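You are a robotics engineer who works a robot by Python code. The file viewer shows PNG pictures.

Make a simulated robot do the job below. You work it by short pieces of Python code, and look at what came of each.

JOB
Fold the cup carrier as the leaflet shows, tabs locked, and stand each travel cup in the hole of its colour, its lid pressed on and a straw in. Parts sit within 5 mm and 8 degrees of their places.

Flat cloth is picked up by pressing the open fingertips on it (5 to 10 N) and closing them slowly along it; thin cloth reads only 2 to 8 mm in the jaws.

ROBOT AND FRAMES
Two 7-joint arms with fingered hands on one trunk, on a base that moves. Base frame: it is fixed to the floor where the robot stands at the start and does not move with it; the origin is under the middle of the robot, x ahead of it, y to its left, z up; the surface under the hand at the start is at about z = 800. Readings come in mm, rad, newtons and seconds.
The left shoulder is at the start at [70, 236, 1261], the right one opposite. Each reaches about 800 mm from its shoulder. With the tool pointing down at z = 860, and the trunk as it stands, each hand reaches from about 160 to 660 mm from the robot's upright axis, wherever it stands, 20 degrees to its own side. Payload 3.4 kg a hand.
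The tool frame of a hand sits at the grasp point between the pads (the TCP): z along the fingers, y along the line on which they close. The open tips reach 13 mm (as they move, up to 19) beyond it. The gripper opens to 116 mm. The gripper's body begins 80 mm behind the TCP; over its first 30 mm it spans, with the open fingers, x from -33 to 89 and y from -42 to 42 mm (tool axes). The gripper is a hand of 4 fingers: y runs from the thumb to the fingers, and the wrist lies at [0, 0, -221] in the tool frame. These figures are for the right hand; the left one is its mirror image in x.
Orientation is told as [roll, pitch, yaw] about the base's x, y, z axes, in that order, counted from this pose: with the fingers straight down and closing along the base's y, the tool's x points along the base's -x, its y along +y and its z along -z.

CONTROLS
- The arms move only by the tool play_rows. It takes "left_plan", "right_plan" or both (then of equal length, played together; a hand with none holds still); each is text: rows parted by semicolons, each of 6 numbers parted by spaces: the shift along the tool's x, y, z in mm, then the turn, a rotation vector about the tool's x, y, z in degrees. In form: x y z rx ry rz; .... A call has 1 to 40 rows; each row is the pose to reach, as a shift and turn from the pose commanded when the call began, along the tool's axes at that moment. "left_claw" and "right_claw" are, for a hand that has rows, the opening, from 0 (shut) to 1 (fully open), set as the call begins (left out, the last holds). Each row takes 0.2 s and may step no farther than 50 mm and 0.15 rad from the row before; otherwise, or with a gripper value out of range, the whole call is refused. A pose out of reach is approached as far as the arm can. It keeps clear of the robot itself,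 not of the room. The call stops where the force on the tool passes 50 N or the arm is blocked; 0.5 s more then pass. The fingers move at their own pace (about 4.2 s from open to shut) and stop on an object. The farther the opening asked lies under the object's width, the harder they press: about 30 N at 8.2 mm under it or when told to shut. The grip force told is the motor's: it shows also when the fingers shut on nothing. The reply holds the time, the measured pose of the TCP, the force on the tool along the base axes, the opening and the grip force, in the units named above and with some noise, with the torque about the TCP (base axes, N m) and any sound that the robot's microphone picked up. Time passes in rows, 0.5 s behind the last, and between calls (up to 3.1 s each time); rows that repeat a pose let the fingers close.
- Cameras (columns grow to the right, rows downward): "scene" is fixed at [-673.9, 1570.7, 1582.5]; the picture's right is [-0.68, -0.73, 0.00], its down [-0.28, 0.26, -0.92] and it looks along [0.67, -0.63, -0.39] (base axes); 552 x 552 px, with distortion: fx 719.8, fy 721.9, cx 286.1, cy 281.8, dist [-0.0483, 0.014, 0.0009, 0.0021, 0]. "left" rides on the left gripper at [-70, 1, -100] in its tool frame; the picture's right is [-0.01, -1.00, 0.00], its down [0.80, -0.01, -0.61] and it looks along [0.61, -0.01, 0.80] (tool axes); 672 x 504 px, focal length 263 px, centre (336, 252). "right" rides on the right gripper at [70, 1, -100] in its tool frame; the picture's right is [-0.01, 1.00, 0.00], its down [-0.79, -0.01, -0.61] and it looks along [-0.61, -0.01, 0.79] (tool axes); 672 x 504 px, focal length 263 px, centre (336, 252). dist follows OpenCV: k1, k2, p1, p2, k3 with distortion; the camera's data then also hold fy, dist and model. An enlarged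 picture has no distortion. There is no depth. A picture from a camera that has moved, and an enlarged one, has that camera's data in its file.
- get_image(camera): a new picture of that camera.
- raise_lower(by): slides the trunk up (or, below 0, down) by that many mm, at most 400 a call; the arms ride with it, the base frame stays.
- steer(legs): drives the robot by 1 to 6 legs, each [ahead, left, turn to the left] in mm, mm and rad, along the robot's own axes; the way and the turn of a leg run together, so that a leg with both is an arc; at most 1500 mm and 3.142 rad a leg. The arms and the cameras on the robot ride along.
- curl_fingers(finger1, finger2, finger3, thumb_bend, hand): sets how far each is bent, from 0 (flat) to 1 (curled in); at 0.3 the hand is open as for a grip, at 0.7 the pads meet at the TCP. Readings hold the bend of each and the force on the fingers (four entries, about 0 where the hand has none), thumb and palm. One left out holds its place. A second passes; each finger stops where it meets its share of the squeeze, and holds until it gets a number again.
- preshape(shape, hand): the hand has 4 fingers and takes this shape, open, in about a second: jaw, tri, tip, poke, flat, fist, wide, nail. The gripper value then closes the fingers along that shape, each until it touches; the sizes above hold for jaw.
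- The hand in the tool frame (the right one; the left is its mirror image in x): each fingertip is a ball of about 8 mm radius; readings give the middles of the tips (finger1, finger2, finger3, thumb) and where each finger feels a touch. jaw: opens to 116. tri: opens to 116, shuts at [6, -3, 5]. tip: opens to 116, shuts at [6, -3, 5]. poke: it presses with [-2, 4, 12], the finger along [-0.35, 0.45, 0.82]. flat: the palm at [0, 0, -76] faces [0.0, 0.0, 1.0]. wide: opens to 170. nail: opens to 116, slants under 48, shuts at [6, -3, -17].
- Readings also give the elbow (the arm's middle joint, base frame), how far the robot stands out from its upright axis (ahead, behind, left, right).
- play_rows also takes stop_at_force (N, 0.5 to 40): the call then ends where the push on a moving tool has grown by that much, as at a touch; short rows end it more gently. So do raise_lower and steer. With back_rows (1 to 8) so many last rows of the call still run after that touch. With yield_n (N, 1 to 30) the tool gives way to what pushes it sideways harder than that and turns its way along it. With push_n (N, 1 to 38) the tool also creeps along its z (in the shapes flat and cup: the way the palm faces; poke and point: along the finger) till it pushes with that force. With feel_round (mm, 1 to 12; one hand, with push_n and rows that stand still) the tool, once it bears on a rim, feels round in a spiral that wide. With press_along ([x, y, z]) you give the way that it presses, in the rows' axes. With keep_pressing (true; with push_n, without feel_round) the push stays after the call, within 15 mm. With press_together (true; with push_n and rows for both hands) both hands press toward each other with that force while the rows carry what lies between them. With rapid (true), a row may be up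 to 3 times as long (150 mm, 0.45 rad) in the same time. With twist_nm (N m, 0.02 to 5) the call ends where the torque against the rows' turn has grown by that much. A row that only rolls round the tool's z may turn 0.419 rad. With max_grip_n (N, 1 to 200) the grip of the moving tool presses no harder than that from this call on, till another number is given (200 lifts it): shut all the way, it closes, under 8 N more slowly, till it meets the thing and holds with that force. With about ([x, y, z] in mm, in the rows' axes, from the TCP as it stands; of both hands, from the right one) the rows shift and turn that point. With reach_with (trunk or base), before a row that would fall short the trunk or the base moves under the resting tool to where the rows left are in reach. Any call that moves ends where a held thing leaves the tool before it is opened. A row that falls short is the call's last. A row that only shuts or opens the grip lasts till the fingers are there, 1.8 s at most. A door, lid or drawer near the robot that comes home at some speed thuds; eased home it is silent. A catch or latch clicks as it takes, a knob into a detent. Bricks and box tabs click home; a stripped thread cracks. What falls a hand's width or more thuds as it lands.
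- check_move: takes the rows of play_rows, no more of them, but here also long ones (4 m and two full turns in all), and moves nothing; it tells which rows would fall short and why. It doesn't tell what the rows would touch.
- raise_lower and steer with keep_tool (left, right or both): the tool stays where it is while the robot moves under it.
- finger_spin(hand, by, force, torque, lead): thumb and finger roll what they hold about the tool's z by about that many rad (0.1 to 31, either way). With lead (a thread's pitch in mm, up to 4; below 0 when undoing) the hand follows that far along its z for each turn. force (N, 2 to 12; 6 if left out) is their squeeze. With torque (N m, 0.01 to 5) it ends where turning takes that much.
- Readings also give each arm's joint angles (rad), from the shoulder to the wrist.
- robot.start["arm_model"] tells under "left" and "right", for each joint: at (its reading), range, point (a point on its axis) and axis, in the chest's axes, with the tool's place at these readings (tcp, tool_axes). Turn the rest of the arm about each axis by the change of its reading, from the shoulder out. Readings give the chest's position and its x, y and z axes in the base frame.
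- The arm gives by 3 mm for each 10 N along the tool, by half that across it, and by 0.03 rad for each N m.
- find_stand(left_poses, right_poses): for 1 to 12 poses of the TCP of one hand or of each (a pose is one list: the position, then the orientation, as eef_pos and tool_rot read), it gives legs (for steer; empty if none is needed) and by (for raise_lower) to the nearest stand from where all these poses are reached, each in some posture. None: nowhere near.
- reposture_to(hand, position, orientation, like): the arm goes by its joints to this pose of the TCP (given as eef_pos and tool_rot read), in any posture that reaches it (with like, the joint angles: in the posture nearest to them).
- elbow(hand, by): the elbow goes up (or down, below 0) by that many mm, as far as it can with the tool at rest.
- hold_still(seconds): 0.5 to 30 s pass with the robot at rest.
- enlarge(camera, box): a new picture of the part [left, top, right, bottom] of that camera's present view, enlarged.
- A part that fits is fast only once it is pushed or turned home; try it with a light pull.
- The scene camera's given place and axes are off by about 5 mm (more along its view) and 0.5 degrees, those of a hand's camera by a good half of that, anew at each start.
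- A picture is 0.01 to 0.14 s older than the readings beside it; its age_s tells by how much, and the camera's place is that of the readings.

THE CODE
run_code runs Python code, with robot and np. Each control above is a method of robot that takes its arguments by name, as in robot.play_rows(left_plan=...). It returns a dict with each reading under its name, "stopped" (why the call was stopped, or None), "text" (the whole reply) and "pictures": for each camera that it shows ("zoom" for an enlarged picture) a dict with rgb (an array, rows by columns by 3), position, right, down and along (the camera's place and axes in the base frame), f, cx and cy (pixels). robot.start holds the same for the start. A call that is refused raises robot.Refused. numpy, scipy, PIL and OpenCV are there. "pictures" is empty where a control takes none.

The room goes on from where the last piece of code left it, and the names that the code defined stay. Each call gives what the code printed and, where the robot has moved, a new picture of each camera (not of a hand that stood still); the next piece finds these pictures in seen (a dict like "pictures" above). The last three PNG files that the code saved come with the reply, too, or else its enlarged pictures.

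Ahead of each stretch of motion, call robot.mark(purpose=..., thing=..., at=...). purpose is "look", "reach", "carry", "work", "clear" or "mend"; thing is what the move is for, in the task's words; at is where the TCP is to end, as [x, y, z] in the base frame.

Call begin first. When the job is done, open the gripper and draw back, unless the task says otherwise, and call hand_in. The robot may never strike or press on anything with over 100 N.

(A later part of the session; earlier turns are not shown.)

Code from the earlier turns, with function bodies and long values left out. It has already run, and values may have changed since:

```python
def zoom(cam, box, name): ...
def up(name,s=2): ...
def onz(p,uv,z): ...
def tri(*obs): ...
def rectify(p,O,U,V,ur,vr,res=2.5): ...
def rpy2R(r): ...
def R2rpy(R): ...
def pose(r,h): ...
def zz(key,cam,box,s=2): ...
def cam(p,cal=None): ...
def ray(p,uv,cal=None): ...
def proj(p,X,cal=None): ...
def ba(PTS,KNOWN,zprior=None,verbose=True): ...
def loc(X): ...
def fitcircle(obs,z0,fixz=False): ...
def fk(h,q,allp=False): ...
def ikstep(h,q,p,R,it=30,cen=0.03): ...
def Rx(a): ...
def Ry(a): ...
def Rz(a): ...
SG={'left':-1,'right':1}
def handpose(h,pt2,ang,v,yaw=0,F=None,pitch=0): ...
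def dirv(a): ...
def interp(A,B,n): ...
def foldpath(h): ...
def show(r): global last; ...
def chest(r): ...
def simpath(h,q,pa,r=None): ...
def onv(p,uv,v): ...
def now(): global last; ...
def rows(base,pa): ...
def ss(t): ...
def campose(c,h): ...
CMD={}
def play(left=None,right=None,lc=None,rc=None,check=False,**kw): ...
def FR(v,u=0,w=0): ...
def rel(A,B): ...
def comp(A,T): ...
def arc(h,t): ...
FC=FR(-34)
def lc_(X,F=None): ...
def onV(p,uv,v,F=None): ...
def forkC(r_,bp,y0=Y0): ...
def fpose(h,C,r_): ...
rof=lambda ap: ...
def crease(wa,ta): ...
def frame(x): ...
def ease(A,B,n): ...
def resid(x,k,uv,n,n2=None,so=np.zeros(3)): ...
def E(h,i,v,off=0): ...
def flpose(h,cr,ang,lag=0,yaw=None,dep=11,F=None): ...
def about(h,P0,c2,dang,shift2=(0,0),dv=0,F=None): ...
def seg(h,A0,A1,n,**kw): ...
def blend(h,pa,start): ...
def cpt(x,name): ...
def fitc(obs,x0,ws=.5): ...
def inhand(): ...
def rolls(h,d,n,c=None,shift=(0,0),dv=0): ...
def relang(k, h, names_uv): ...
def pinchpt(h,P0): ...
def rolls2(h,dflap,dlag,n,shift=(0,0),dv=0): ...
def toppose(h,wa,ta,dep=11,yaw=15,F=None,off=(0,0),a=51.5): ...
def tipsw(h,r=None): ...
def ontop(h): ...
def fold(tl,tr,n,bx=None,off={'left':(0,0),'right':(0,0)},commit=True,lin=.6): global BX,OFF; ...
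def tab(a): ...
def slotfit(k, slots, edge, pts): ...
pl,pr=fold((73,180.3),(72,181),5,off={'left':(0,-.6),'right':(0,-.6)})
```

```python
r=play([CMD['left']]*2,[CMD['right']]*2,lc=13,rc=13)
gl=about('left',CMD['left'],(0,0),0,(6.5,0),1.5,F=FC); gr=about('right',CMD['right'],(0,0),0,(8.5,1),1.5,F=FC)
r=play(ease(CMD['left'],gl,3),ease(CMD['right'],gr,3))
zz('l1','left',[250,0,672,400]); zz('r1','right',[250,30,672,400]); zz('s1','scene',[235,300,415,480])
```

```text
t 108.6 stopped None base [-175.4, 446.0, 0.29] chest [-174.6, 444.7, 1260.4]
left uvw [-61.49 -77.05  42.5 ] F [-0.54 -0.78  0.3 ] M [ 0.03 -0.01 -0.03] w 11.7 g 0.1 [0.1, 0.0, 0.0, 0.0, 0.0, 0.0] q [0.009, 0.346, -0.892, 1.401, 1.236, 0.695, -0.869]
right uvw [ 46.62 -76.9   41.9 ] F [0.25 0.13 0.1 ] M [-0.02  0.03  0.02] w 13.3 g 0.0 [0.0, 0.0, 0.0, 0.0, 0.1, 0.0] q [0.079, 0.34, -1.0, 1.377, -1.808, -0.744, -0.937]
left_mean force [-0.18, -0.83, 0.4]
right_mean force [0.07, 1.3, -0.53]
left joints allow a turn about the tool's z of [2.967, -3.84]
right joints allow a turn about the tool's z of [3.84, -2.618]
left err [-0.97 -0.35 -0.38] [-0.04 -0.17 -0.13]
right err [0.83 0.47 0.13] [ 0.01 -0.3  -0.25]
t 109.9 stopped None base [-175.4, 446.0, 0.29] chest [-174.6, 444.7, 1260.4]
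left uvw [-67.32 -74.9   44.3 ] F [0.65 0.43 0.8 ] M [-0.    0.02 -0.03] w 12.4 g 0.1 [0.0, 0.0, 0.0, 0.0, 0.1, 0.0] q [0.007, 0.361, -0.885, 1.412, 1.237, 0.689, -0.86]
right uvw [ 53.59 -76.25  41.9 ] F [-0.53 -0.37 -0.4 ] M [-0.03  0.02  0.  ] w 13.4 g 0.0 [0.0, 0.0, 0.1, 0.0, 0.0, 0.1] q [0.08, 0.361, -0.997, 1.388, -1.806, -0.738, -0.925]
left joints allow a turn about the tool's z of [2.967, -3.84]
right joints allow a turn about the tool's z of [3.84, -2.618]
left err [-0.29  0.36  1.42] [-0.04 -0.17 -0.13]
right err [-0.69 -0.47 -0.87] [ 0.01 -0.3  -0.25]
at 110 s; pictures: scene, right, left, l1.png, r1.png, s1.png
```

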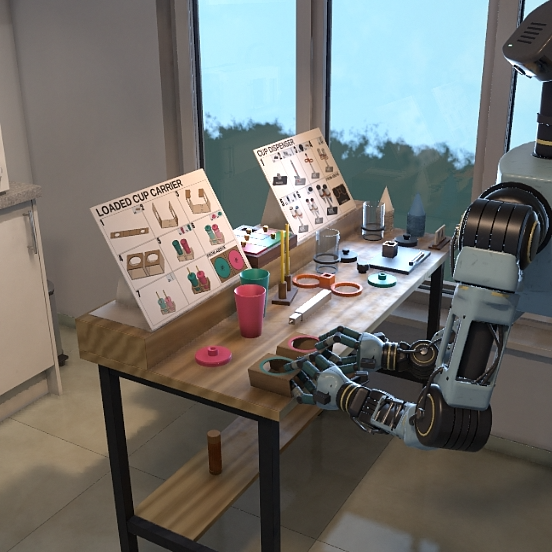

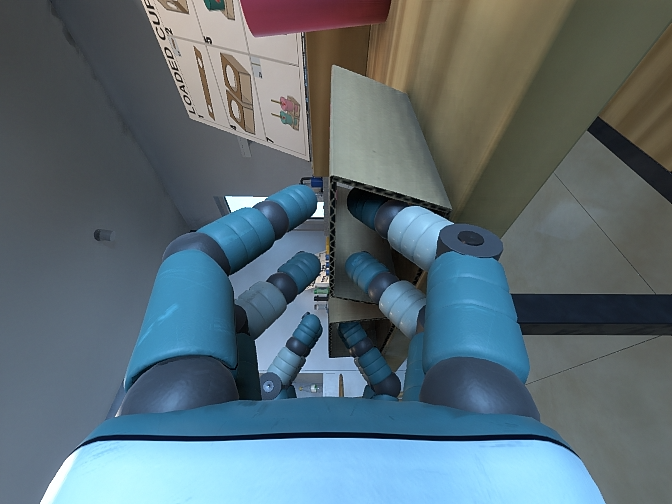

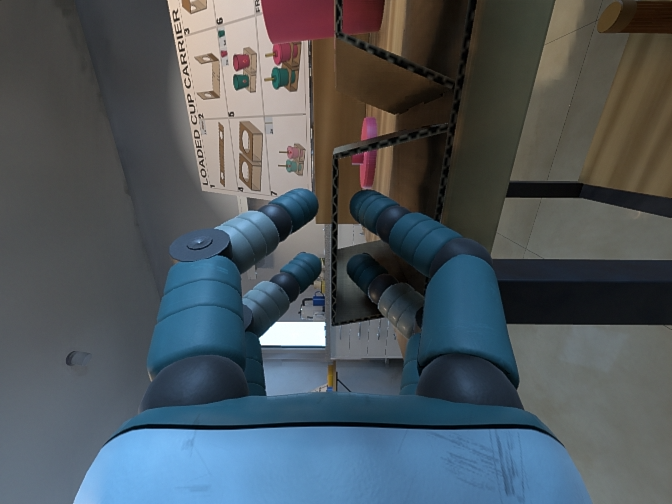

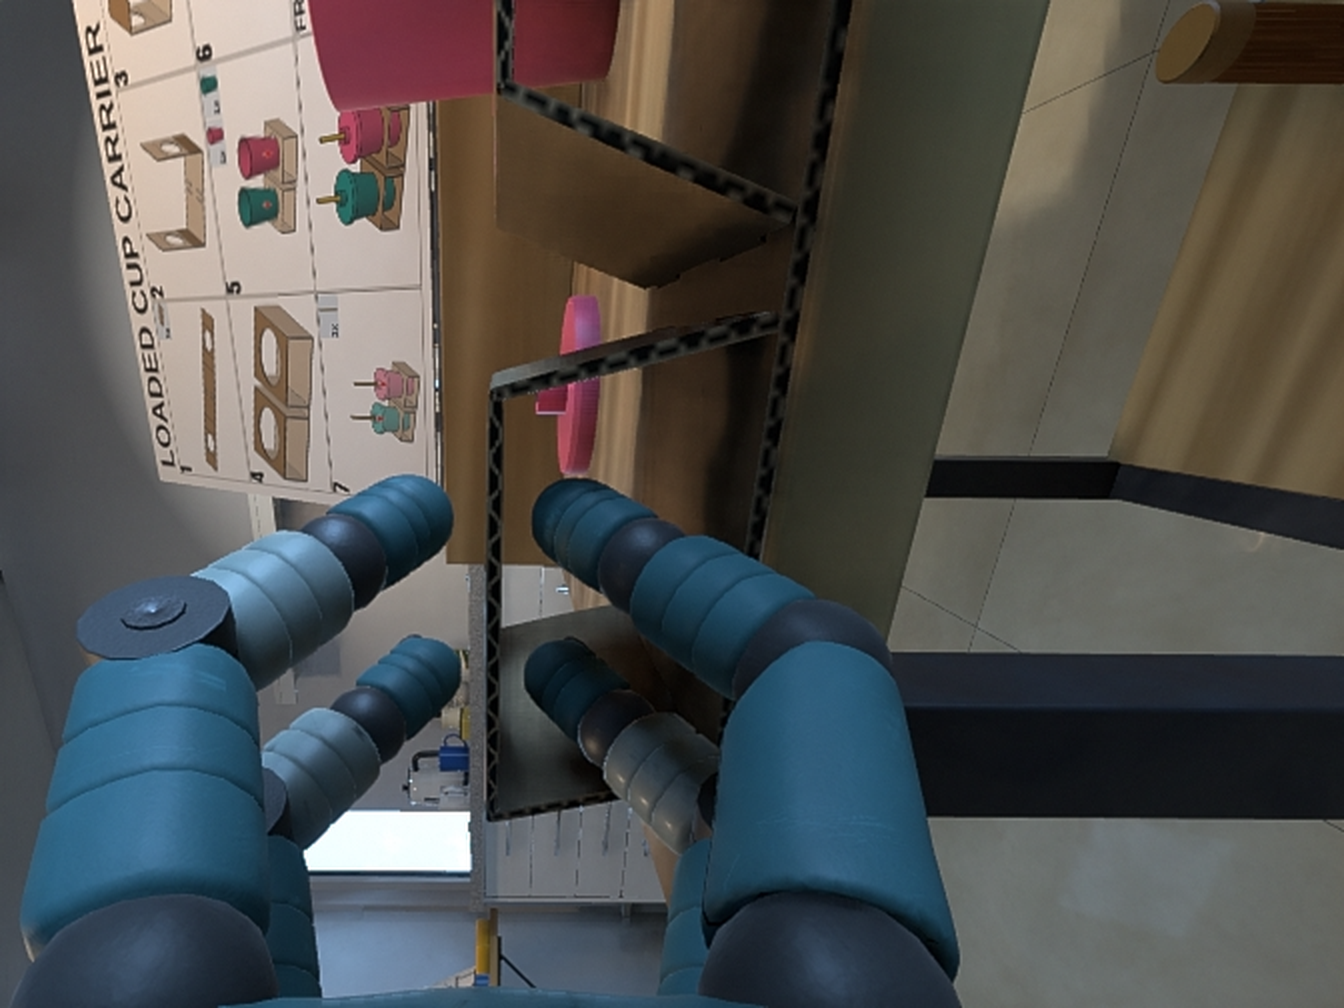

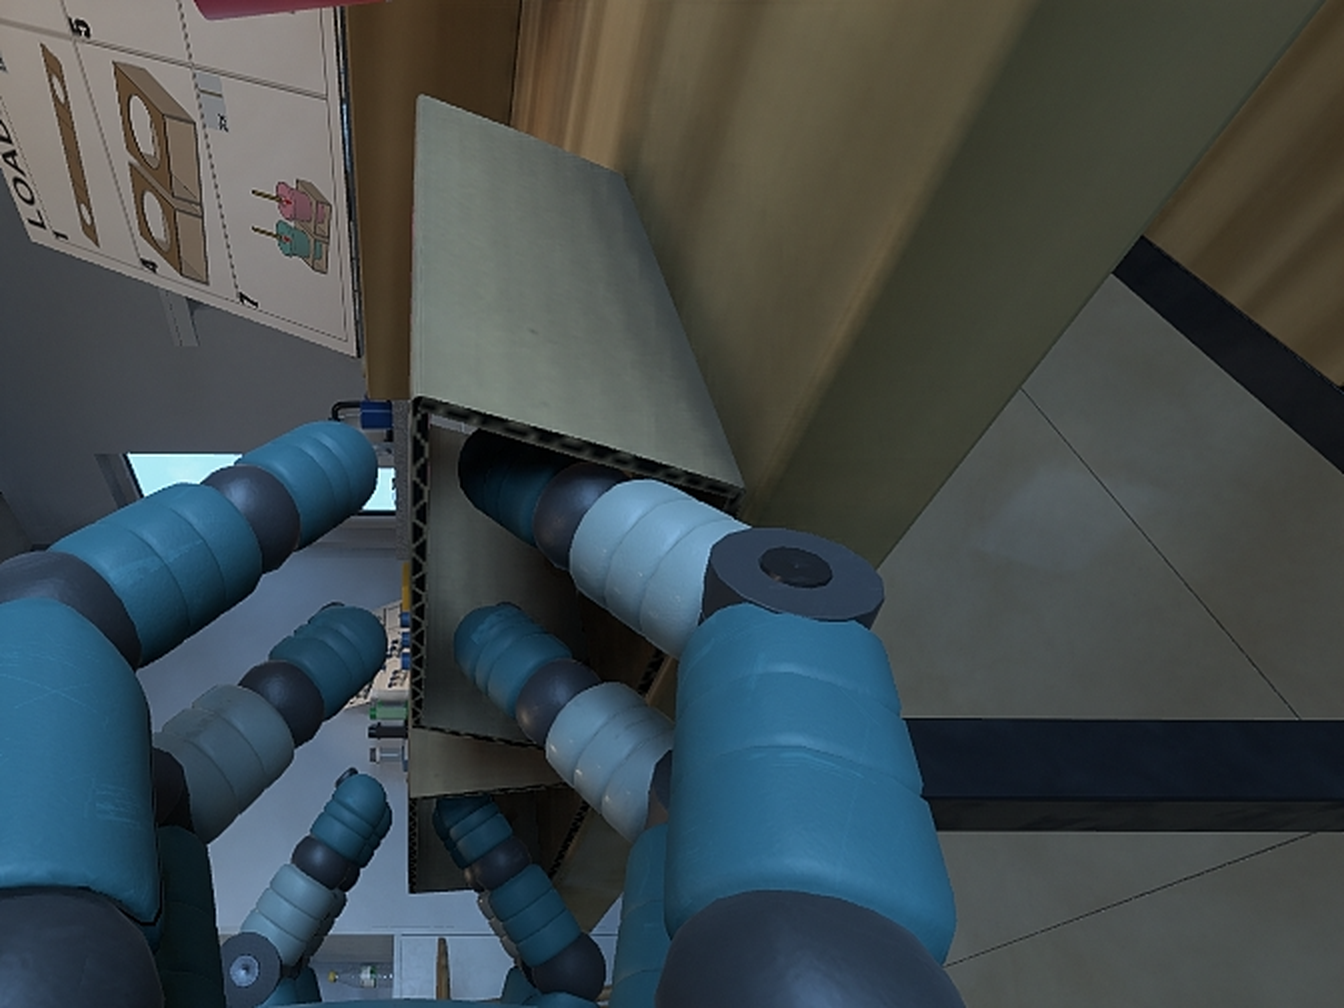

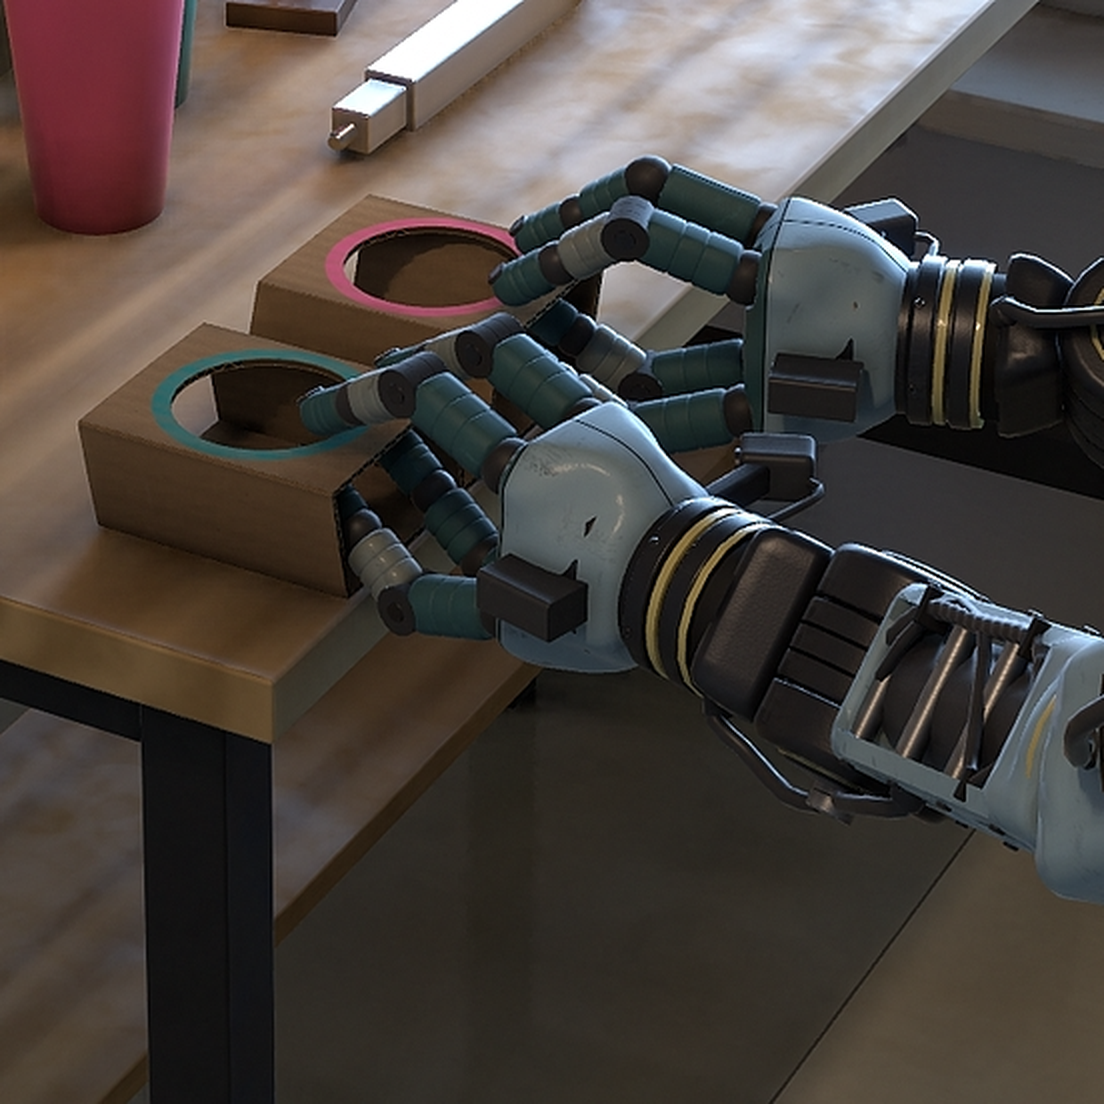

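```python
obs=[('s1',(79,423),('l',1,50,-1.4)),('s1',(99,525),('l',0,50,-1.4)),('s1',(204,324),('l',2,50,-1.4)),('s1',(334,494),('l',1,-50)),('s1',(347,595),('l',0,-50)),('s1',(259,281),('r',2,50,-1.4)),('s1',(370,195),('r',1,50,-1.4)),
('l1',(780,321),('l',3,-50)),('l1',(497,394),('l',2,-50)),('l1',(492,818),('l',1,-50)),('l1',(612,799),*E('l',1,-50)),('l1',(792,216),('r',3,-50)),('l1',(505,90),('r',2,-50)),('l1',(840,5),('l',0,-50),('r',0,-50)),('l1',(755,540),('l',0,-50),('r',0,-50)),('l1',(497,222),('r',2,50,-1.4)),
('r1',(421,404),('r',1,-50)),('r1',(738,494),('r',0,-50)),('r1',(416,726),('r',2,-50)),('r1',(419,94),('r',1,50,-1.4)),('r1',(623,173),('r',0,50,-1.4)),('r1',(413,797),('l',2,-50)),('r1',(412,891),('l',1,-50))]
X=fitc(obs,[-8,0,0,0,75,180,255,73,180,253],ws=5)
ontop('left');ontop('right')
```

```text
pose [-7.06  1.98 -2.76 -0.39] tilt [0.49 0.23] L [ 74.97 180.17 254.08] rel [105.2   73.91] R [ 72.88 179.94 250.69] rel [107.06  70.75] so [-0.62  0.74 -1.11]
sd [0.42 0.35 0.24 0.13 0.63 0.27 0.96 0.62 0.25 0.95 0.15 0.2 ]
res [0.56 0.53 0.66 0.27 1.18 0.67 1.17 0.96 1.47 0.62 0.8  1.13 1.23 2.49 1.54 0.28 1.29 0.87 2.01 0.28 0.92 1.73 2.48]
left a 59.9 depth 6.3 n -1.8
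left a 23.1 depth 15.9 n -1.5
right a 60.6 depth 5.1 n -2.3
right a 23.9 depth 15.2 n -3.3
at 110 s; pictures: none, as the robot has not moved
```

```python
r=play([CMD['left']]*3,[CMD['right']]*3,lc=0,rc=0)
G0=dict(CMD)
def sq(d,up=0): return {h:about(h,G0[h],(0,0),0,(-d,up),0,F=FC) for h in SG}
g=sq(13,.3)
robot.mark(purpose='work',thing='cup carrier',at=g['right'][0].tolist())
r=play(interp(CMD['left'],g['left'],9),interp(CMD['right'],g['right'],9),stop_at_force=29)
zz('l1','left',[250,0,672,400])
```

```text
t 111.4 stopped None base [-175.4, 446.0, 0.29] chest [-174.7, 444.7, 1260.4]
left uvw [-67.13 -74.95  44.3 ] F [1.02 0.64 0.2 ] M [ 0.05 -0.01  0.07] w 0.0 g 30.0 [29.5, 27.8, 28.2, 0.0, 29.3, 0.1] q [0.009, 0.361, -0.887, 1.41, 1.236, 0.691, -0.859]
right uvw [ 53.49 -76.23  41.9 ] F [-1.19 -0.48  0.3 ] M [-0.01  0.01  0.02] w 0.0 g 29.6 [29.0, 26.6, 26.8, 0.1, 29.7, 0.0] q [0.08, 0.361, -0.997, 1.386, -1.806, -0.738, -0.925]
left_mean force [0.15, -0.3, 0.09]
left_touch [[-18.7, 0.7, 5.7], [19.7, 1.6, 4.3], [18.5, -1.8, 3.8], [-19.3, -2.6, 3.7]]
right_mean force [-0.32, 0.13, 0.18]
right_touch [[18.3, 2.0, 4.2], [-17.9, 1.4, 3.5], [-19.6, -2.1, 4.0], [17.5, -0.9, 4.1]]
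left joints allow a turn about the tool's z of [2.967, -3.84]
right joints allow a turn about the tool's z of [3.84, -2.618]
left err [-0.1   0.3   1.42] [ 0.02 -0.19 -0.13]
right err [-0.78 -0.45 -0.87] [-0.02 -0.19 -0.13]
t 113.8 stopped None base [-175.4, 446.0, 0.29] chest [-175.4, 444.3, 1260.9]
left uvw [-61.05 -74.15  43.4 ] F [-22.58   0.55   2.4 ] M [ 0.06 -0.01 -0.01] w 0.0 g 30.1 [31.7, 28.5, 27.4, 0.0, 30.4, 0.1] q [0.009, 0.339, -0.883, 1.398, 1.234, 0.696, -0.874]
right uvw [ 49.15 -76.81  43.3 ] F [22.15  0.83  2.4 ] M [-0.02 -0.05  0.02] w 0.0 g 29.9 [28.7, 27.3, 28.4, 0.1, 30.3, 0.0] q [0.08, 0.34, -0.995, 1.377, -1.801, -0.745, -0.946]
left_touch [[-19.0, 0.9, 2.9], [18.6, 1.8, 4.7], [18.7, -0.9, 4.0], [-17.2, -2.4, 2.8]]
right_touch [[19.7, 2.4, 4.5], [-17.7, 1.5, 2.8], [-18.3, -2.4, 3.6], [18.8, -1.1, 4.2]]
left joints allow a turn about the tool's z of [2.967, -3.84]
right joints allow a turn about the tool's z of [3.84, -2.618]
left err [-7.02  0.98  0.22] [ 0.2  -0.17  0.45]
right err [ 7.87 -0.9   0.23] [ 0.13 -0.33 -0.7 ]
at 114 s; pictures: scene, right, left, l1.png
```

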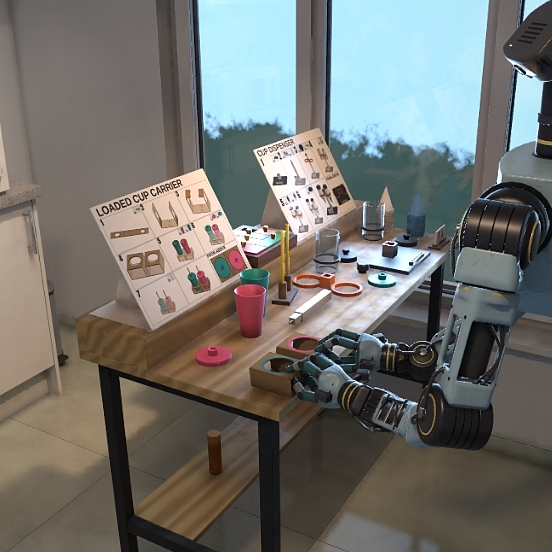

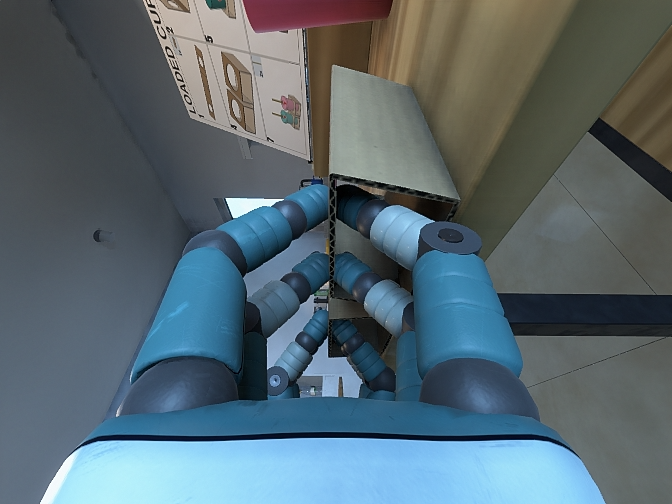

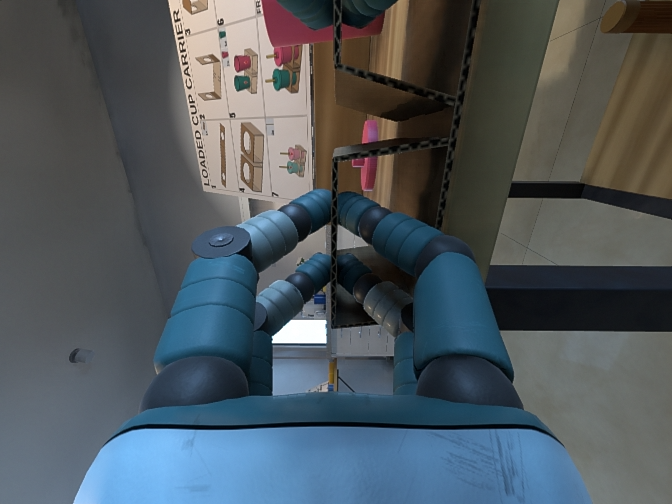

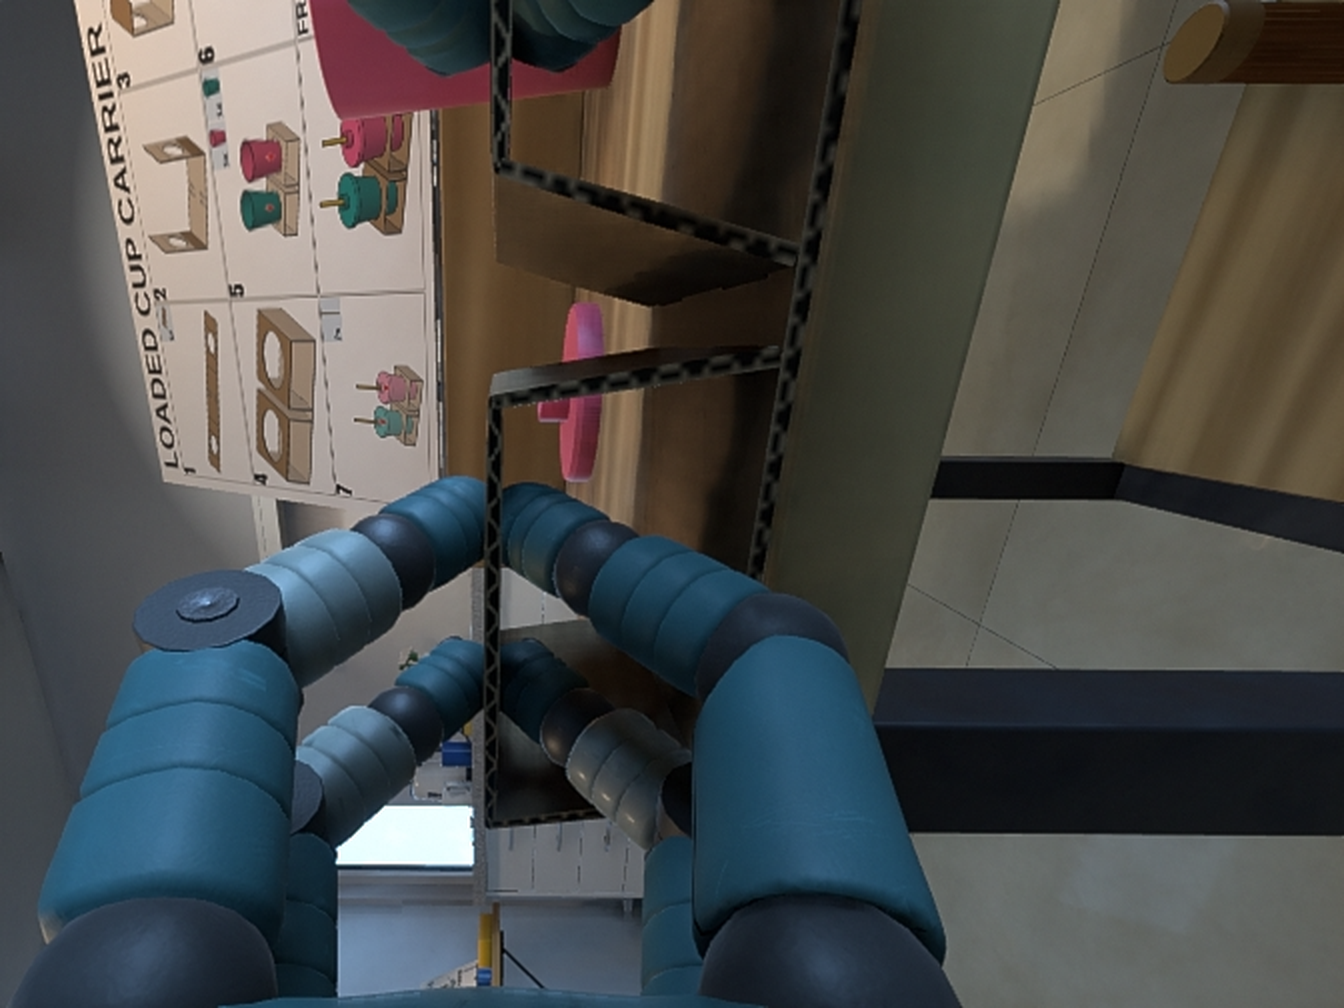

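```python
import inspect
print(CMD)
print(G0)
zz('l1','left',[250,0,672,400]); zz('r1','right',[0,0,422,400]); zz('s1','scene',[0,0,552,552])
```

```text
{'left': (array([280.86, 638.8 , 845.88]), array([[-0.04, -0.  ,  1.  ],
       [ 1.  , -0.01,  0.04],
       [ 0.01,  1.  ,  0.  ]])), 'right': (array([307.22, 547.2 , 845.77]), array([[ 0.53,  0.01,  0.85],
       [-0.85, -0.02,  0.53],
       [ 0.02, -1.  , -0.  ]]))}
{'left': (array([277.04, 651.22, 845.58]), array([[-0.04, -0.  ,  1.  ],
       [ 1.  , -0.01,  0.04],
       [ 0.01,  1.  ,  0.  ]])), 'right': (array([311.05, 534.78, 845.47]), array([[ 0.53,  0.01,  0.85],
       [-0.85, -0.02,  0.53],
       [ 0.02, -1.  , -0.  ]]))}
at 114 s; pictures: l1.png, r1.png, s1.png
```

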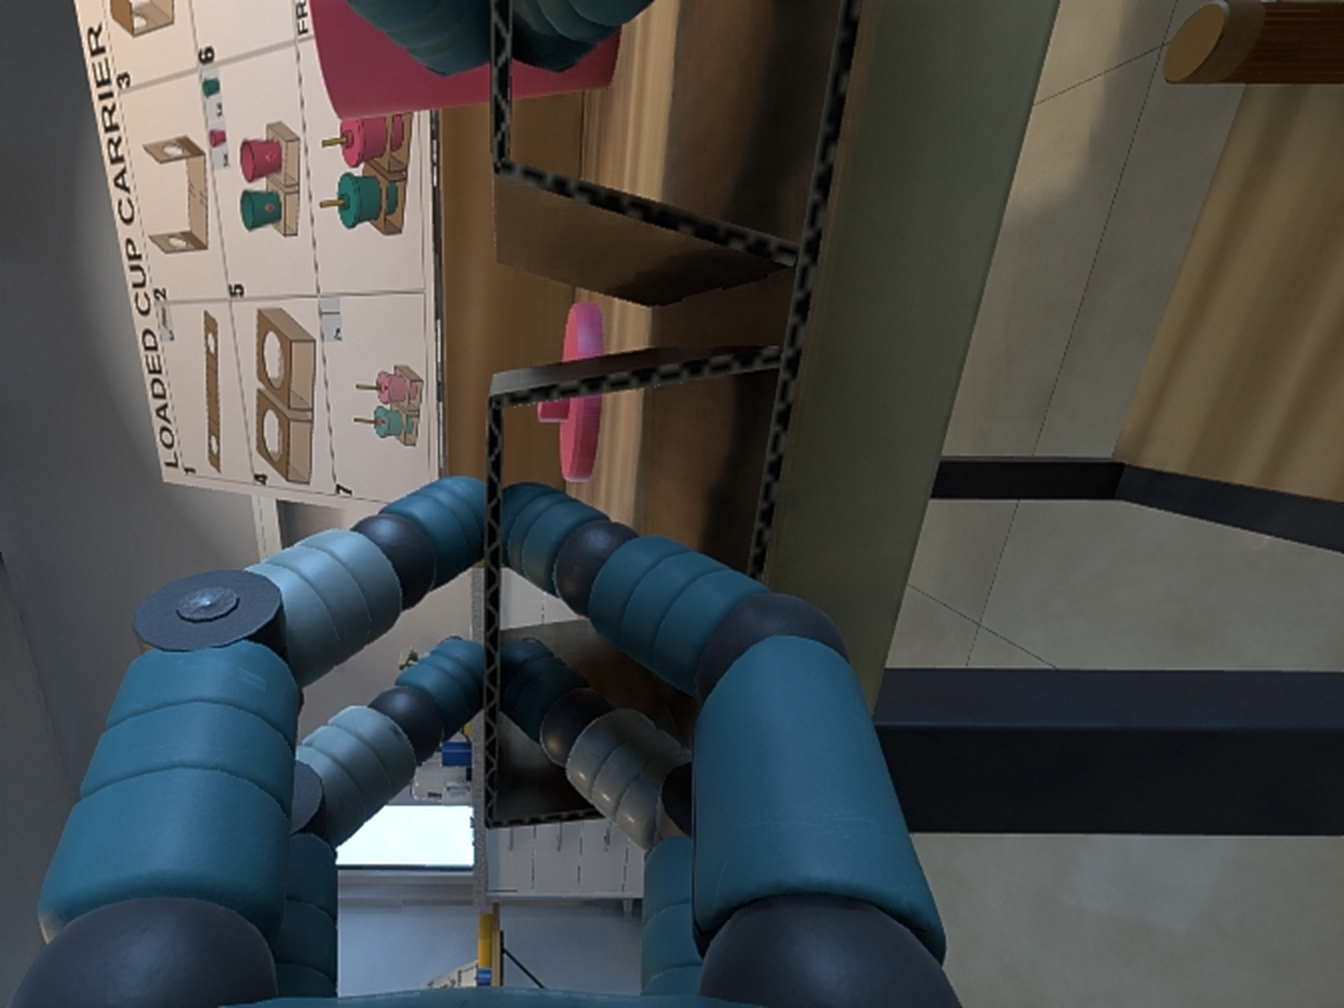

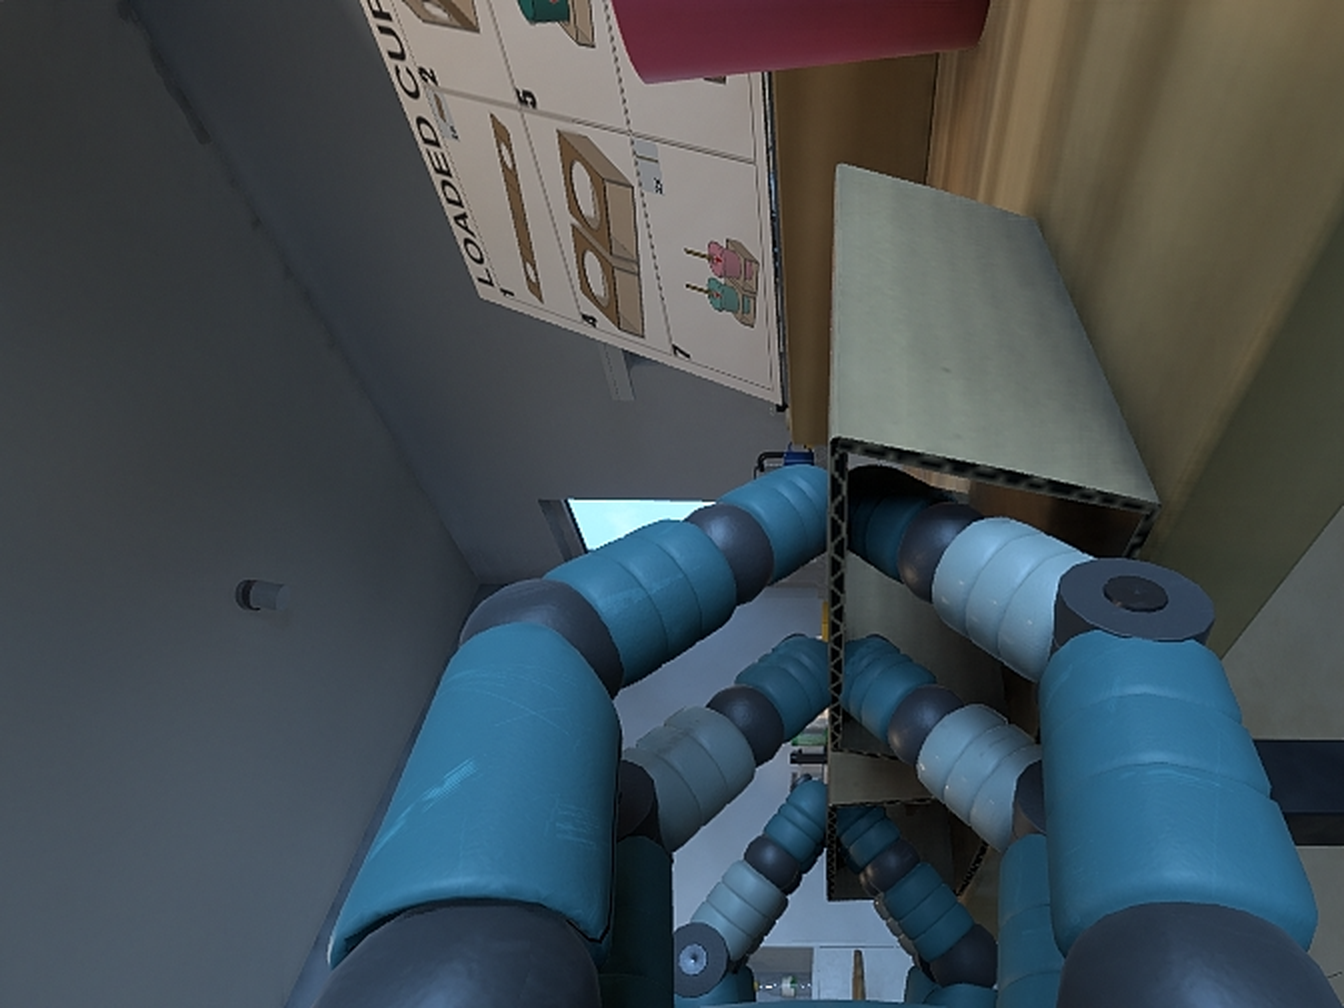

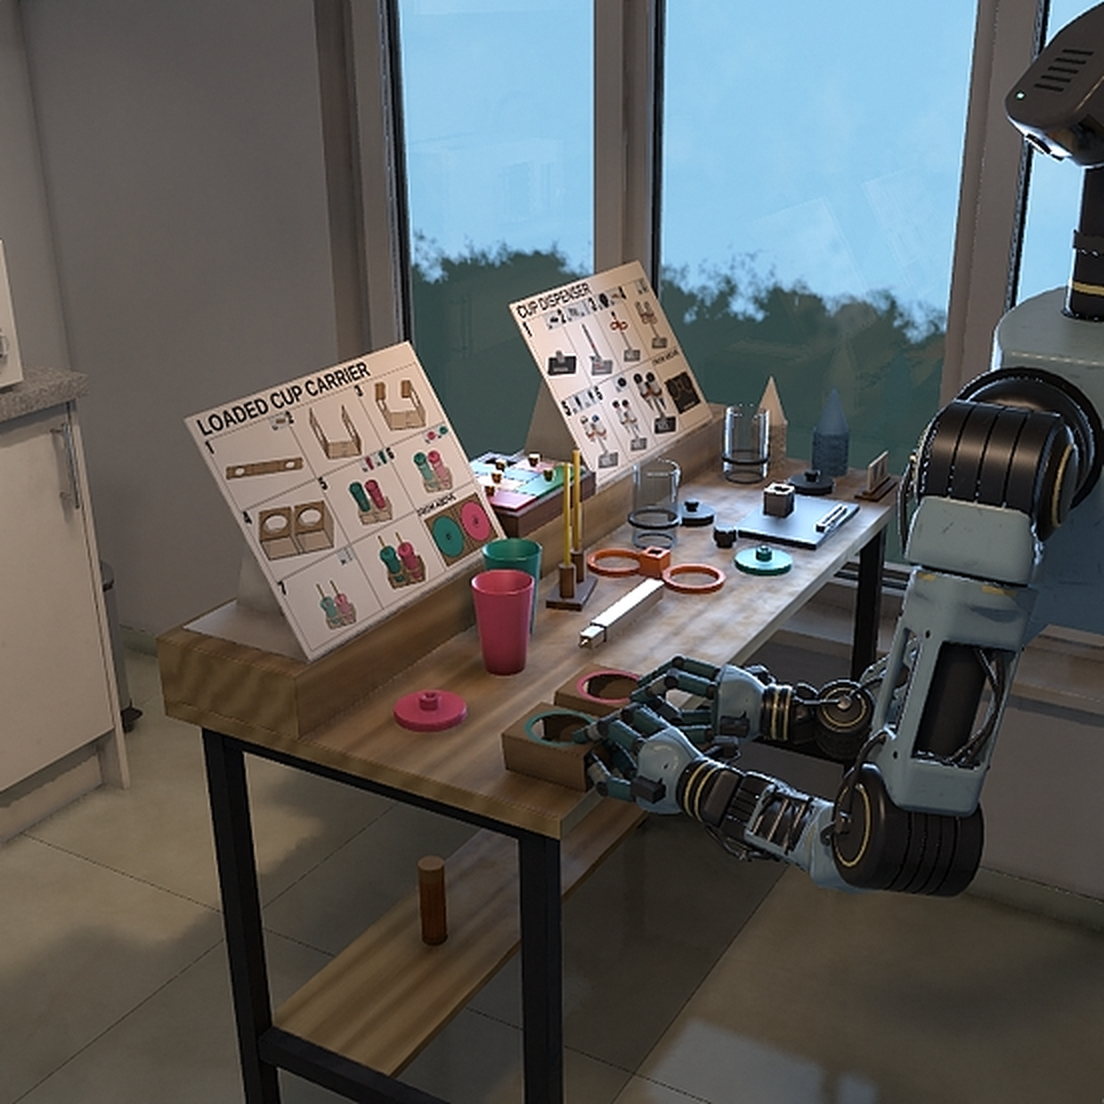

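```python
g=sq(21,.8)
robot.mark(purpose='work',thing='cup carrier',at=[float(x) for x in g['left'][0]])
r=play(interp(CMD['left'],g['left'],6),interp(CMD['right'],g['right'],6),stop_at_force=20)
show(r)
zz('l1','left',[250,0,672,400]); zz('r1','right',[250,0,672,400]); zz('s1','scene',[230,310,350,410])
```

```text
t 115.4 stopped None base [-175.4, 446.0, 0.29] chest [-175.9, 444.4, 1261.0]
left uvw [-52.77 -74.    43.8 ] F [-22.51  -0.62   3.8 ] M [ 0.02  0.01 -0.03] w 0.0 g 29.8 [32.1, 28.8, 27.0, 0.1, 30.5, 0.0] q [0.012, 0.316, -0.885, 1.384, 1.23, 0.696, -0.887]
right uvw [ 42.12 -74.83  44.7 ] F [22.03 -1.32  2.8 ] M [ 0.03 -0.07 -0.01] w 0.0 g 30.1 [28.7, 27.2, 28.3, 0.1, 31.0, 0.0] q [0.082, 0.321, -0.997, 1.367, -1.801, -0.747, -0.958]
left_touch [[-18.9, 0.8, 3.1], [19.1, 2.3, 4.1], [19.3, -0.5, 4.0], [-18.4, -2.2, 2.9]]
right_touch [[18.5, 2.2, 4.3], [-18.4, 0.8, 2.9], [-18.6, -2.1, 4.3], [19.1, -0.5, 4.0]]
left joints allow a turn about the tool's z of [2.793, -3.84]
right joints allow a turn about the tool's z of [3.84, -2.443]
left err [-6.73  1.04  0.12] [ 0.32 -0.14  0.45]
right err [8.84 1.16 1.13] [ 0.13 -0.33 -0.7 ]
t 115.4 stopped None base [-175.4, 446.0, 0.29] chest [-175.9, 444.4, 1261.0]
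left uvw [-52.77 -74.    43.8 ] F [-22.51  -0.62   3.8 ] M [ 0.02  0.01 -0.03] w 0.0 g 29.8 [32.1, 28.8, 27.0, 0.1, 30.5, 0.0] q [0.012, 0.316, -0.885, 1.384, 1.23, 0.696, -0.887]
right uvw [ 42.12 -74.83  44.7 ] F [22.03 -1.32  2.8 ] M [ 0.03 -0.07 -0.01] w 0.0 g 30.1 [28.7, 27.2, 28.3, 0.1, 31.0, 0.0] q [0.082, 0.321, -0.997, 1.367, -1.801, -0.747, -0.958]
left_touch [[-18.9, 0.8, 3.1], [19.1, 2.3, 4.1], [19.3, -0.5, 4.0], [-18.4, -2.2, 2.9]]
right_touch [[18.5, 2.2, 4.3], [-18.4, 0.8, 2.9], [-18.6, -2.1, 4.3], [19.1, -0.5, 4.0]]
left joints allow a turn about the tool's z of [2.793, -3.84]
right joints allow a turn about the tool's z of [3.84, -2.443]
at 115 s; pictures: scene, right, left, l1.png, r1.png, s1.png
```

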